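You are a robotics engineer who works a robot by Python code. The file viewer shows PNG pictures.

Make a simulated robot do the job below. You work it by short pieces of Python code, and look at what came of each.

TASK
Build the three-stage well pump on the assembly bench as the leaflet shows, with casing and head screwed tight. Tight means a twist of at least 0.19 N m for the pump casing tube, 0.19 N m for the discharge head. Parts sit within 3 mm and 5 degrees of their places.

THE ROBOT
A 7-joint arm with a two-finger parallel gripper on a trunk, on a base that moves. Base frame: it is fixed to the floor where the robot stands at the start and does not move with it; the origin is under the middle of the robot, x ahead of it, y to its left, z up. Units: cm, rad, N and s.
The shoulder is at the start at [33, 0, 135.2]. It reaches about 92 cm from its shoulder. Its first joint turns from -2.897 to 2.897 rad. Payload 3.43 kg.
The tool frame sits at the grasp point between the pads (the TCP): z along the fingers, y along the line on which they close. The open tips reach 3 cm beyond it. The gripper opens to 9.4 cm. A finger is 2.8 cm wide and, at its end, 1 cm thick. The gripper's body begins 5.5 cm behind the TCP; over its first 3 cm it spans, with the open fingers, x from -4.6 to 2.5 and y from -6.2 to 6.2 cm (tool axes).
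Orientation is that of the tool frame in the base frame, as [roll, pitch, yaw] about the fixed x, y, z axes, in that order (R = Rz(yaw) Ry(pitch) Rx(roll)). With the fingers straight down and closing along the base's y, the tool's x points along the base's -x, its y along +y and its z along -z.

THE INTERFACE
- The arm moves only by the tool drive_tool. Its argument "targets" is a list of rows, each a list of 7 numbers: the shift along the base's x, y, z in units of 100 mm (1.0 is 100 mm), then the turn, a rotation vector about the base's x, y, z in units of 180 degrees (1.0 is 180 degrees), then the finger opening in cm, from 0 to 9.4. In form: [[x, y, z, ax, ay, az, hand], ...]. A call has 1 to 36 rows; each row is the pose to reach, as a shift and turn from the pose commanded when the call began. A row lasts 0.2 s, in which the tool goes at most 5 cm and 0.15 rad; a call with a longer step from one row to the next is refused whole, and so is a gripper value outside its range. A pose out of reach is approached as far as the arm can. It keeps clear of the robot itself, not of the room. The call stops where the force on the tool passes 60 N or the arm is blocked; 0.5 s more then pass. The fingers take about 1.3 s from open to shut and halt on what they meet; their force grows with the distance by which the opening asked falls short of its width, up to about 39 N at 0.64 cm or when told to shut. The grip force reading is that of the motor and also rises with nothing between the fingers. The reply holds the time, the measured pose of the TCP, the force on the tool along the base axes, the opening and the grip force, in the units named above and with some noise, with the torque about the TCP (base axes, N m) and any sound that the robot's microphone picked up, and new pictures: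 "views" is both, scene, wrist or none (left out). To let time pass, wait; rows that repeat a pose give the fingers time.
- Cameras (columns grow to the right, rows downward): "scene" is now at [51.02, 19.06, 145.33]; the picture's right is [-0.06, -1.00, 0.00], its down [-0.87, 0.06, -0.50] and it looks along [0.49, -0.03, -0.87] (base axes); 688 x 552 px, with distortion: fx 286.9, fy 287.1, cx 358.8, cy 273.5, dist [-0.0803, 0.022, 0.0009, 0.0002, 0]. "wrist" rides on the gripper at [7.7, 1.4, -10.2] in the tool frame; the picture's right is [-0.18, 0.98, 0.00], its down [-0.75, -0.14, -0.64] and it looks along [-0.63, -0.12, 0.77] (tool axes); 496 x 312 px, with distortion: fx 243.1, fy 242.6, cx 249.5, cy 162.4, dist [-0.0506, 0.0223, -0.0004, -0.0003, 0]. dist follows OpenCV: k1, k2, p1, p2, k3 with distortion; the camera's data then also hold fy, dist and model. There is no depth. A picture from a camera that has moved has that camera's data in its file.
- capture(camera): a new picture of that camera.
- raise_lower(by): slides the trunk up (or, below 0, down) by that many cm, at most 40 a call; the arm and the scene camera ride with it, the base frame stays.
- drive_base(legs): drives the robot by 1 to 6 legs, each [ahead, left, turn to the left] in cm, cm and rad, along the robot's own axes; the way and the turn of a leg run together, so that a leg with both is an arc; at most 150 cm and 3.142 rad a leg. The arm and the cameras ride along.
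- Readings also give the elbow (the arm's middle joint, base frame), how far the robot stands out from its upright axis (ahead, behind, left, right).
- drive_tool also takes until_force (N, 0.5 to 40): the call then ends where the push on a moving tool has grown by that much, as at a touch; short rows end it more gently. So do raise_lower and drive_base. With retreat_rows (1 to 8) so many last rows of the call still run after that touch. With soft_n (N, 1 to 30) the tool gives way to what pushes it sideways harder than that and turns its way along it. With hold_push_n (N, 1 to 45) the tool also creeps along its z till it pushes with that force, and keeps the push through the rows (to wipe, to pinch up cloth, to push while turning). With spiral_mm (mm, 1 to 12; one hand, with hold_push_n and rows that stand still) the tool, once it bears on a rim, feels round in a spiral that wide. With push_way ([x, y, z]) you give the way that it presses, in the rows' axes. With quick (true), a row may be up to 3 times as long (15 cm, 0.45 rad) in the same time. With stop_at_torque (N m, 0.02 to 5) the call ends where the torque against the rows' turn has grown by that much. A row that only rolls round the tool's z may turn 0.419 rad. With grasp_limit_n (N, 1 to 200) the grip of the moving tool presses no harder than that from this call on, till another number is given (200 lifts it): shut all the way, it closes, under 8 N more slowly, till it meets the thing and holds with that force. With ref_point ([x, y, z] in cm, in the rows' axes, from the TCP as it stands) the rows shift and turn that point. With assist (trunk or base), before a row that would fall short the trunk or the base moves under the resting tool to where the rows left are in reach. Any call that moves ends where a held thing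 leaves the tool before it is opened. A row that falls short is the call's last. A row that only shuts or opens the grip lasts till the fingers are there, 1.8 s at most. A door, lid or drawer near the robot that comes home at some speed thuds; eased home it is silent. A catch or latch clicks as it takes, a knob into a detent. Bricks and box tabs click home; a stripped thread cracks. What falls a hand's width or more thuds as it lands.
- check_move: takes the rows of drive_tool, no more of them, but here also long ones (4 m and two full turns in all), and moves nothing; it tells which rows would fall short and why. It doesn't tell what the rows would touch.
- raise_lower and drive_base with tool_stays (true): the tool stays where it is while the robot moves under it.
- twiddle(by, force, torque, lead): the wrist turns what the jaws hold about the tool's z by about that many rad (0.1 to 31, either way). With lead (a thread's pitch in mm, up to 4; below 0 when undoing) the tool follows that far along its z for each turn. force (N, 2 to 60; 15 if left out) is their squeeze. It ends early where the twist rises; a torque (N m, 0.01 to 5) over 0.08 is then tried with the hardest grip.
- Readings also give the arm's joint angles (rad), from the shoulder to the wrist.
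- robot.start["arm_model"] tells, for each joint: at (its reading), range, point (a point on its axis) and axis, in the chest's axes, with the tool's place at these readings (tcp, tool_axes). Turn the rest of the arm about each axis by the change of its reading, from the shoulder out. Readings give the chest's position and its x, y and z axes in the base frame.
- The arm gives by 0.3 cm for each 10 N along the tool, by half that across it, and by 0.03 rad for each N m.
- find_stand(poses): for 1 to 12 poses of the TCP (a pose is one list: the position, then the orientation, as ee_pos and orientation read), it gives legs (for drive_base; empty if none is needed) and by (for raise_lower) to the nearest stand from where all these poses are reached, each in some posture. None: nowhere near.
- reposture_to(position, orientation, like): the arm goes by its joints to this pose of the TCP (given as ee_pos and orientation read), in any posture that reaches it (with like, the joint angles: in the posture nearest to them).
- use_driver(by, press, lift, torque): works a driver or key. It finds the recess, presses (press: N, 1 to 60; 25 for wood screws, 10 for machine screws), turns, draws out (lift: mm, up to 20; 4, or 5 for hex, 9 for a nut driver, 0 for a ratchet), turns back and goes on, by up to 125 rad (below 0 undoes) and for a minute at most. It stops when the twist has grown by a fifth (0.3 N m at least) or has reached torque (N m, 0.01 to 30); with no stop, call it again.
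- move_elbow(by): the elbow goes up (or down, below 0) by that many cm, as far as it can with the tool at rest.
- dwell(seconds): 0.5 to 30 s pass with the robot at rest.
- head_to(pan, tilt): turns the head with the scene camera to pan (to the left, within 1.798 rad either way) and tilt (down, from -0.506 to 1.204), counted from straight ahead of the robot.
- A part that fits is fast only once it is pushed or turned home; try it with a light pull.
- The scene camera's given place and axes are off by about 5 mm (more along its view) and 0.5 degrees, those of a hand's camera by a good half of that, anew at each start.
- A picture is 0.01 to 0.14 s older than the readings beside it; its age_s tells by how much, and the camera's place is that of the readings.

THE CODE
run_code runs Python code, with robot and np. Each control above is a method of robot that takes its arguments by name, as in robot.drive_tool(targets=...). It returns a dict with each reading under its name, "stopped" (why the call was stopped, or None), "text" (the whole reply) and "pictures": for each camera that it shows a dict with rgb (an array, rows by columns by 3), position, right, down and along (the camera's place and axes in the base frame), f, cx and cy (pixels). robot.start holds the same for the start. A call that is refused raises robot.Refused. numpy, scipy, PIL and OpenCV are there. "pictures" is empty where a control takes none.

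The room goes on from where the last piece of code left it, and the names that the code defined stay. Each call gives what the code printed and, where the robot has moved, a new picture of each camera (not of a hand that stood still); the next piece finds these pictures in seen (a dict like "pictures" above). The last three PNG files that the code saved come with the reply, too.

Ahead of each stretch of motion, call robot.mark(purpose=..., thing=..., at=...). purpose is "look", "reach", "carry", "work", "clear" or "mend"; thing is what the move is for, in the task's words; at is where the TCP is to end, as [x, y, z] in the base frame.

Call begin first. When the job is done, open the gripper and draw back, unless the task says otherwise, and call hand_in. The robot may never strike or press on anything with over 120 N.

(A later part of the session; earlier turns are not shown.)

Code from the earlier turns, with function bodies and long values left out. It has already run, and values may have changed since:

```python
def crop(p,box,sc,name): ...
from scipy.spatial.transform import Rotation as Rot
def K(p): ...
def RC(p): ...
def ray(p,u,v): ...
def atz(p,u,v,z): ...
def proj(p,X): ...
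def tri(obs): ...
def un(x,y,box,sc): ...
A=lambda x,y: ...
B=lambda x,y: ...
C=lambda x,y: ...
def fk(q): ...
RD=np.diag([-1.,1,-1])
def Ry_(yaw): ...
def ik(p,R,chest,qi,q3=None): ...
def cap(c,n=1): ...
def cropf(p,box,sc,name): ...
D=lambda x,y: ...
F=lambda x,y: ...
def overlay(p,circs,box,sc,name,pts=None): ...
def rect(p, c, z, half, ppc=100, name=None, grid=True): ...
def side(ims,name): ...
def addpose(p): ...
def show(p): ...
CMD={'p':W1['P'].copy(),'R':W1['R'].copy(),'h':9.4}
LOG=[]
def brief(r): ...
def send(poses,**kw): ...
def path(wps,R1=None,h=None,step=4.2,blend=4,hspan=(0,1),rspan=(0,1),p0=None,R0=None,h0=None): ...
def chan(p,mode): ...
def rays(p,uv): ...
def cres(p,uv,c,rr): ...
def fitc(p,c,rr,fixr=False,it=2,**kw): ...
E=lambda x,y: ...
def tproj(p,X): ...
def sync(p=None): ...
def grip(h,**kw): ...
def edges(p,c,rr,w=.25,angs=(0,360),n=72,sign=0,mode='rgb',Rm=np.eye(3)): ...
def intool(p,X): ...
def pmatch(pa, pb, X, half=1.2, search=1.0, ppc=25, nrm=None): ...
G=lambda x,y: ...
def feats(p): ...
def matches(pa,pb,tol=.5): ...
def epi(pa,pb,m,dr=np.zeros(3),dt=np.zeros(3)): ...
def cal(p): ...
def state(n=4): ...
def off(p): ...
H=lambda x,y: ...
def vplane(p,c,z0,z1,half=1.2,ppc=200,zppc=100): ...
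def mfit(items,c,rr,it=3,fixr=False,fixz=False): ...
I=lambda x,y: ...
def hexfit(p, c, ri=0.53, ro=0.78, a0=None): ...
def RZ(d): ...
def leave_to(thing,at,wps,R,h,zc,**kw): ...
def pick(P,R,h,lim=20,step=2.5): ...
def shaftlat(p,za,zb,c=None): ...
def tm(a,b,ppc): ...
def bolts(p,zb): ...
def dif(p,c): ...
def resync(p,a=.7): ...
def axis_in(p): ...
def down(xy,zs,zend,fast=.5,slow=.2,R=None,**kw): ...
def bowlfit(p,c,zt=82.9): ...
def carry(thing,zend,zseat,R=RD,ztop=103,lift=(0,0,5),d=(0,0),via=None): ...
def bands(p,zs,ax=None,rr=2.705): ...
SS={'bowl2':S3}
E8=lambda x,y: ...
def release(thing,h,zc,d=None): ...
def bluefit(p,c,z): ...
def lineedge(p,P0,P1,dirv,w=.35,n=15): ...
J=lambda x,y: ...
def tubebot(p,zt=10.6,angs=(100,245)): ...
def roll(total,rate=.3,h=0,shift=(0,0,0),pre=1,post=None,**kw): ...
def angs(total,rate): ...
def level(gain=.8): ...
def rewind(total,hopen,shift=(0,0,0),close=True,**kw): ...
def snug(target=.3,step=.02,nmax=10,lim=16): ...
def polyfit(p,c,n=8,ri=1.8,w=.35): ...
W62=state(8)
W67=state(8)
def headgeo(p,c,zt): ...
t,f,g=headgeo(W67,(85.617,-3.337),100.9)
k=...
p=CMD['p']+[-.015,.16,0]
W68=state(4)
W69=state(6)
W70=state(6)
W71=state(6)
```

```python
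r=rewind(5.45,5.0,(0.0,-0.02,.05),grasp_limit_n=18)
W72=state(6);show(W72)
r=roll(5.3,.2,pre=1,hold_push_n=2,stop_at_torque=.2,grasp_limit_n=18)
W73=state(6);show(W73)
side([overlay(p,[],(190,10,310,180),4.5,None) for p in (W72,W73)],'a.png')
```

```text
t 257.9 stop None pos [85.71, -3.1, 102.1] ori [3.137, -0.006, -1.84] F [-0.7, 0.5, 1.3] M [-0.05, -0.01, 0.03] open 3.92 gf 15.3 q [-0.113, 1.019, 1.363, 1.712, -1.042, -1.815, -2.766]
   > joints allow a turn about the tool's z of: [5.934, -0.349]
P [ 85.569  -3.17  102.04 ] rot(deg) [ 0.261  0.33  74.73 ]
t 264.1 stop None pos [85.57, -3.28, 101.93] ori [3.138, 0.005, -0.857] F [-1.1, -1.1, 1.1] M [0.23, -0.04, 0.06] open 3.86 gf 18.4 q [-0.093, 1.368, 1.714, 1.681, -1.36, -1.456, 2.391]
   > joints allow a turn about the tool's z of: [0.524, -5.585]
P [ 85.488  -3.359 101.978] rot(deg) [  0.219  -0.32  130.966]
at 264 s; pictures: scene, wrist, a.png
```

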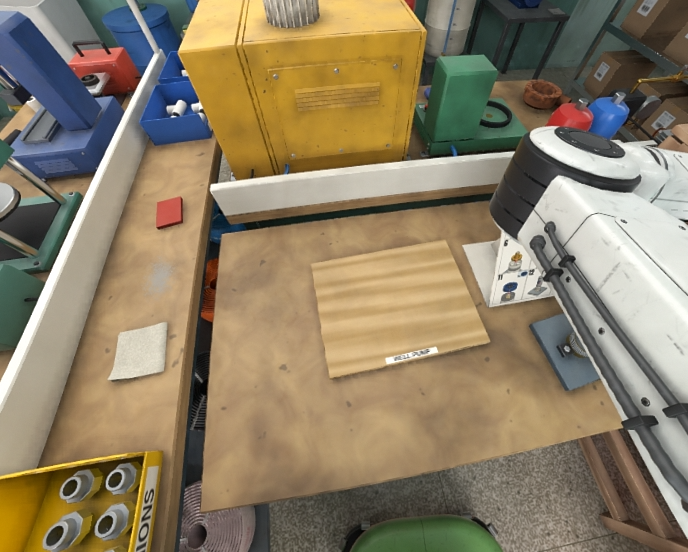

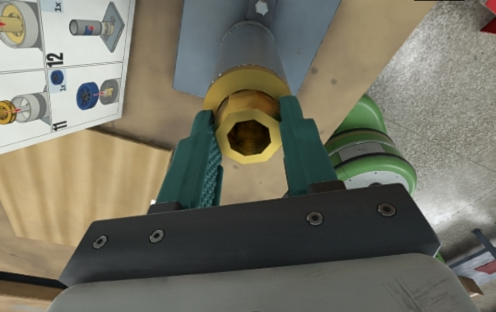

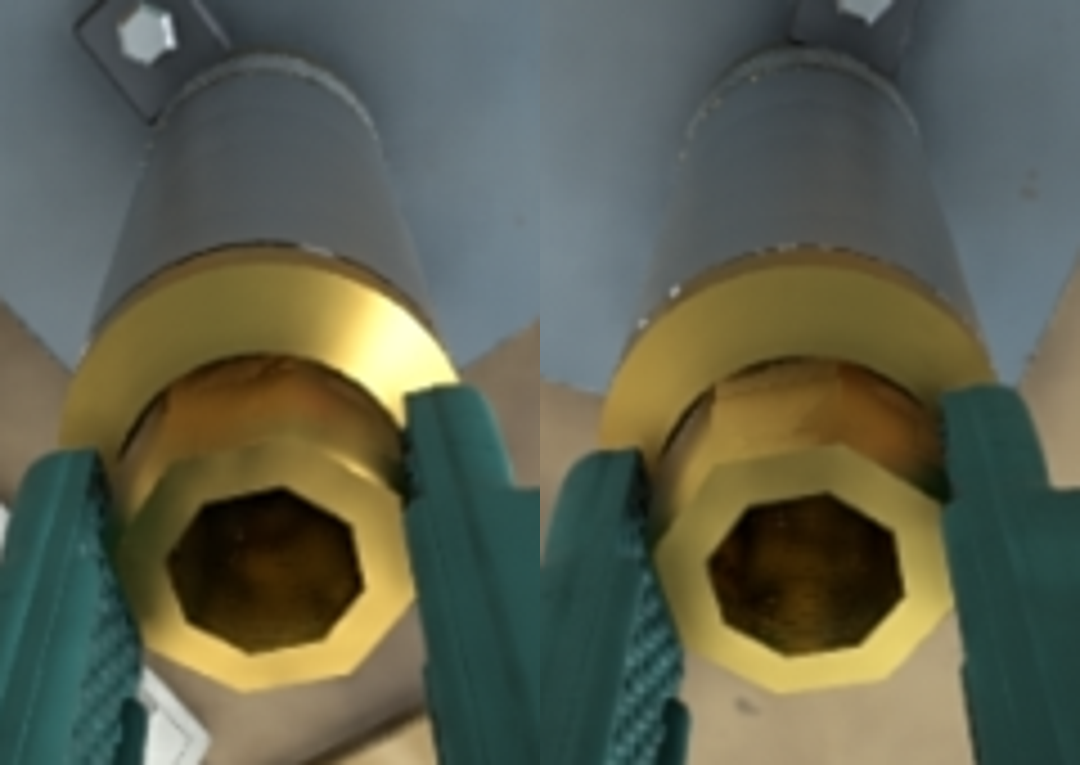

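```python
r=rewind(3.93,5.0,(0.03,0.0,.05),grasp_limit_n=18)
W74=state(6);show(W74)
r=roll(4.2,.19,pre=1,hold_push_n=2,stop_at_torque=.2,grasp_limit_n=18)
W75=state(6);show(W75)
side([overlay(p,[],(190,10,310,180),4.5,None) for p in (W74,W75)],'a.png')
```

```text
t 268.9 stop None pos [85.72, -3.15, 101.96] ori [-3.141, 0.0, 3.077] F [2.2, -3.6, 0.2] M [0.09, -0.03, -0.05] open 3.86 gf 15.6 q [-0.115, 1.107, 1.452, 1.7, -1.119, -1.733, -1.447]
   > joints allow a turn about the tool's z of: [4.538, -1.745]
P [ 85.77   -3.257 101.883] rot(deg) [-0.059  0.064 -3.708]
t 272.7 stop stopped in row 17: the torque grew by the amount asked; the commanded pose is now the measured one pos [85.61, -3.18, 101.82] ori [-3.142, 0.004, 0.543] F [0.0, -1.4, 0.4] M [0.07, -0.04, -0.29] open 3.86 gf 15.4 q [-0.106, 1.283, 1.632, 1.688, -1.283, -1.543, 1.016]
   > joints allow a turn about the tool's z of: [1.92, -4.189]
   > stopped in row 17: the torque grew by the amount asked; the commanded pose is now the measured one
P [ 85.617  -3.365 101.877] rot(deg) [  -0.034   -0.34  -148.921]
at 273 s; pictures: scene, wrist, a.png
```

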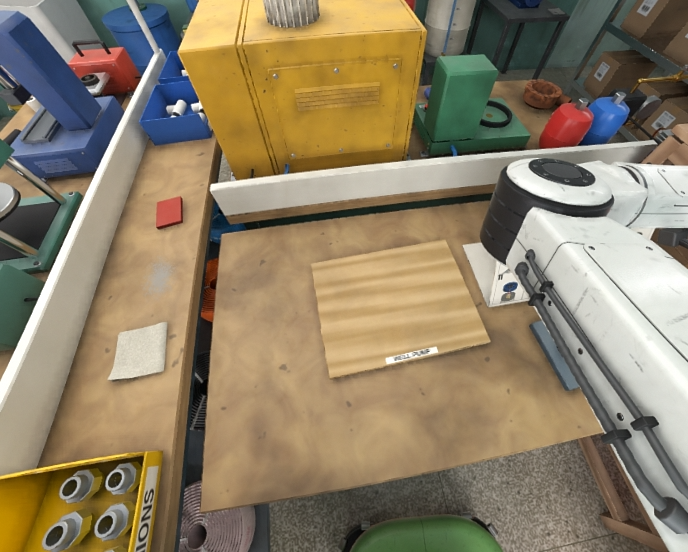

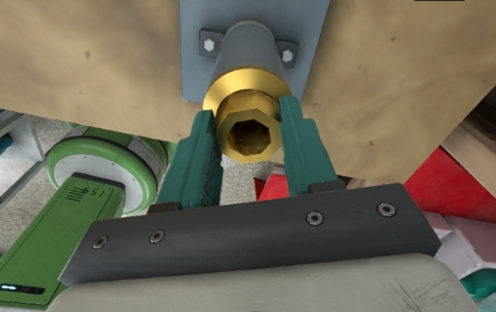

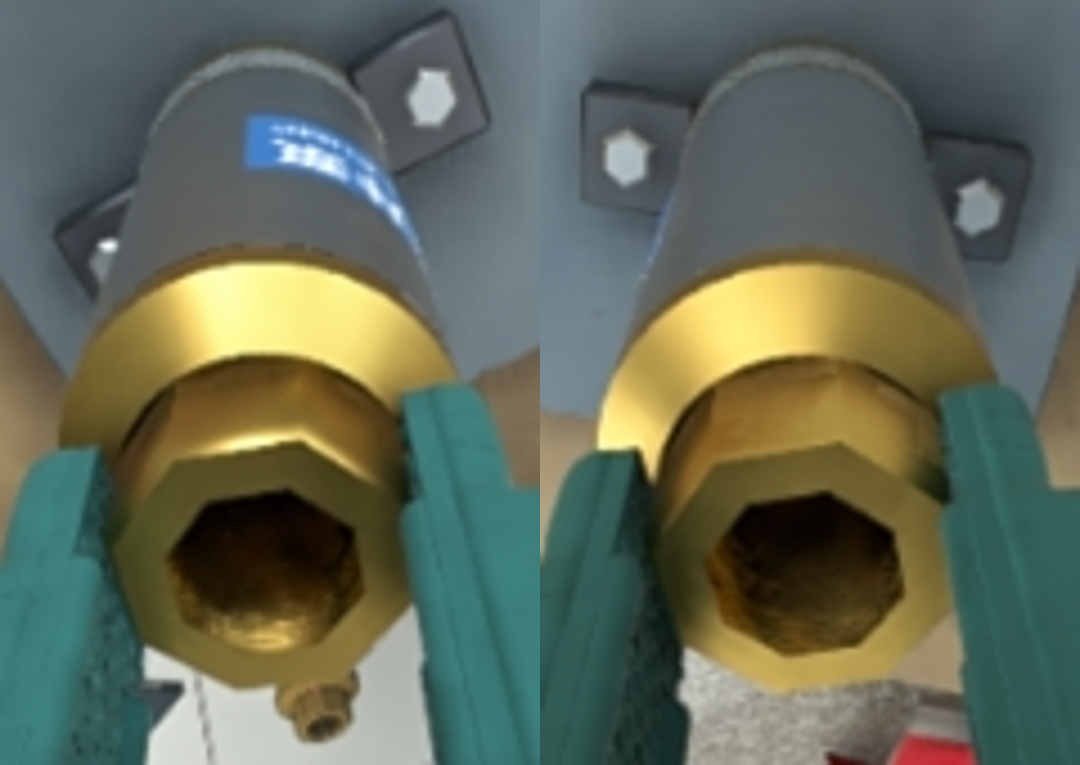

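```python
r=snug(.30,.025,7,lim=24)
W76=state(6);show(W76)
side([overlay(p,[],(190,10,310,180),4.5,None) for p in (W75,W76)],'a.png')
for p in (W75,W76): print(polyfit(p,(85.62,-3.3,100.45)))
```

```text
0 273.4 [-3.142, 0.004, 0.543] [0.03, -0.03, 0.25] [-1.1, -0.6, 0.6] 23.1 None []
1 274.1 [3.141, 0.005, 0.516] [0.06, -0.01, 0.27] [-2.5, -0.8, 0.0] 22.8 None []
2 274.7 [3.14, 0.006, 0.493] [-0.01, -0.01, 0.33] [-0.2, 0.5, 1.3] 23.7 None []
P [ 85.535  -3.433 101.927] rot(deg) [  -0.086   -0.328 -151.937]
(array([ 85.532,  -3.269, 100.45 ]), np.float64(30.2), np.float64(1.894), np.float64(0.054))
(array([ 85.42 ,  -3.335, 100.45 ]), np.float64(31.1), np.float64(1.883), np.float64(0.073))
at 275 s; pictures: scene, wrist, a.png
```

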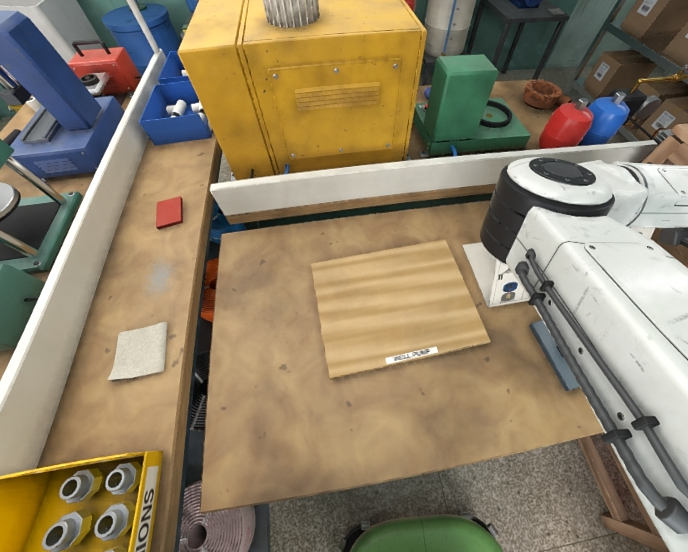

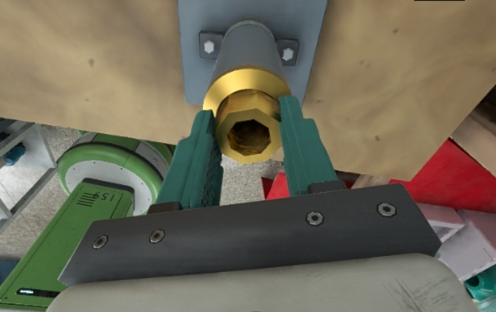

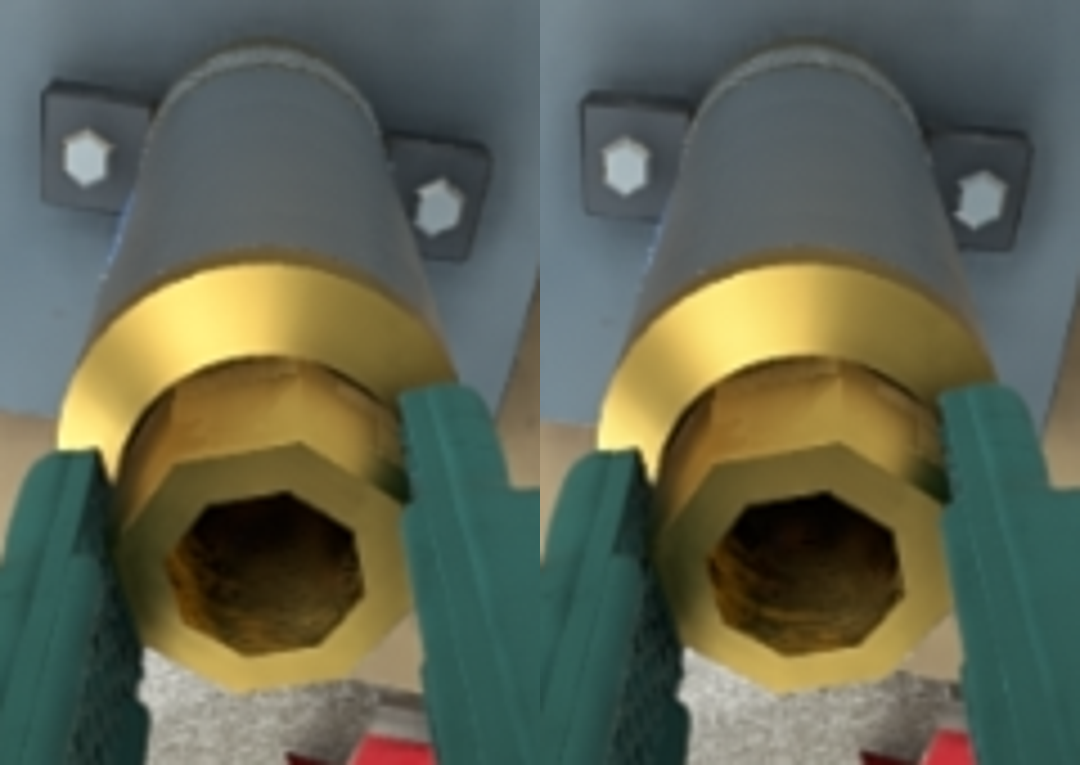

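```python
robot.mark(purpose="clear",thing="finished well pump",at=[92,24,110])
ps=[(CMD['p'],CMD['R'],5.6)]+path([[*CMD['p'][:2],109],[92,24,110]],RZ(-105),9.4,blend=3,h0=5.6,rspan=(.2,1),hspan=(0,.5))
r=send(ps)
W77=state(6);S6=cap('scene',8)
crop(S6,(525,275,688,395),7,'a.png');cropf(W77,(150,60,350,220),5,'b.png')
print([proj(S6,np.array([85.62,-3.3,z]))[0] for z in (86.4,97.2,100.45)])
```

```text
t 277.8 stop None pos [92.11, 24.37, 110.16] ori [3.137, 0.0, 1.297] F [0.0, 0.2, -0.3] M [0.01, 0.0, 0.0] open 9.4 gf 0.1 q [-0.864, 1.382, 1.545, 1.979, -1.403, -1.667, 0.747]
   > joints allow a turn about the tool's z of: [2.269, -3.84]
[array([591.669, 337.412]), array([632.033, 319.764]), array([647.174, 313.208])]
at 278 s; pictures: scene, wrist, a.png, b.png
```

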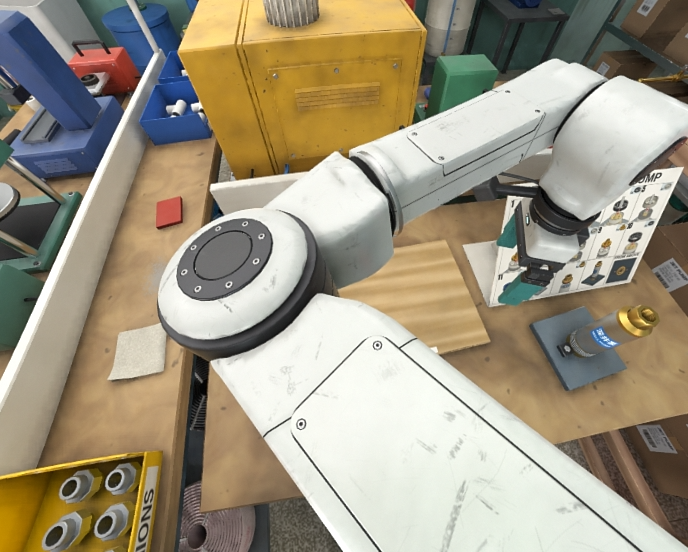

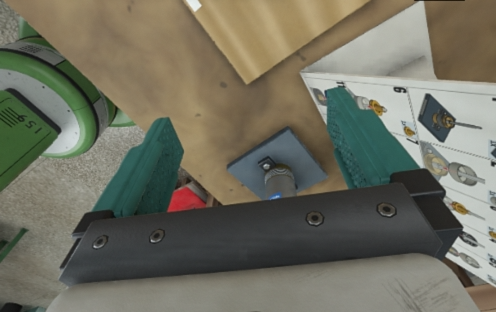

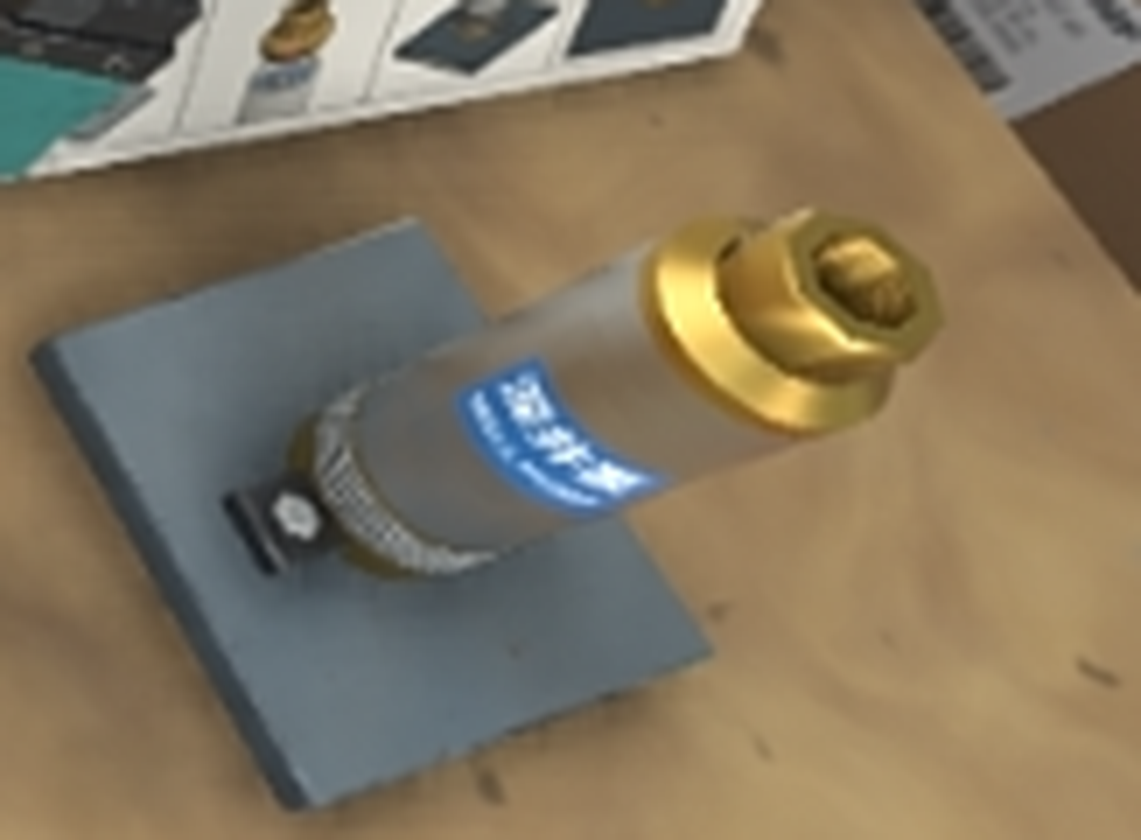

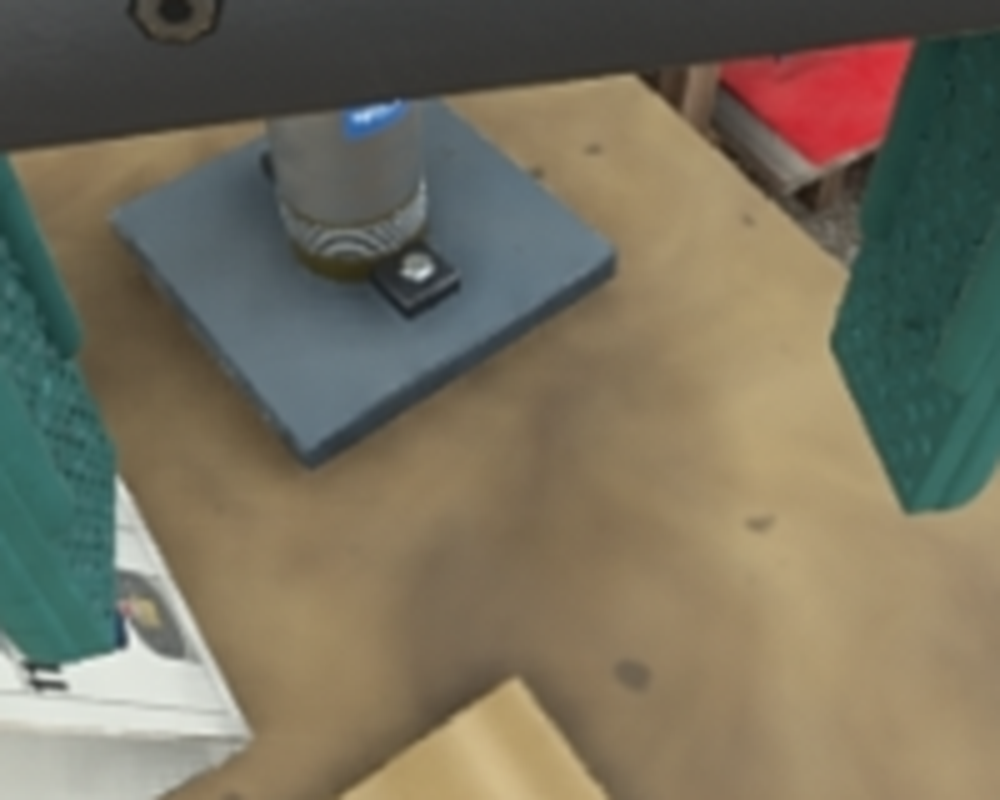

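```python
side([overlay(p,[],(555,300,665,370),6,None) for p in (SS['tube'],S6)],'a.png')
print([l for x in LOG for l in x['text'].split('\n') if any(k in l.lower() for k in('sound','crack','thud','click','heard'))])
print(max(np.linalg.norm(x['wrist_force']) for x in LOG))
```

```text
[]
6.090155991434045
at 278 s; pictures: a.png
```

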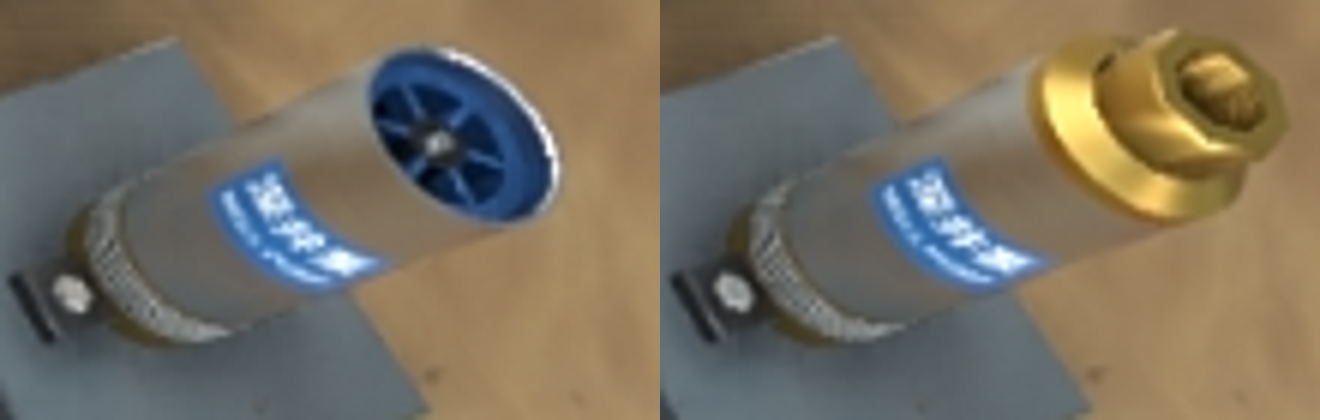

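Request:
hand_in()

```text
Handed in.
```

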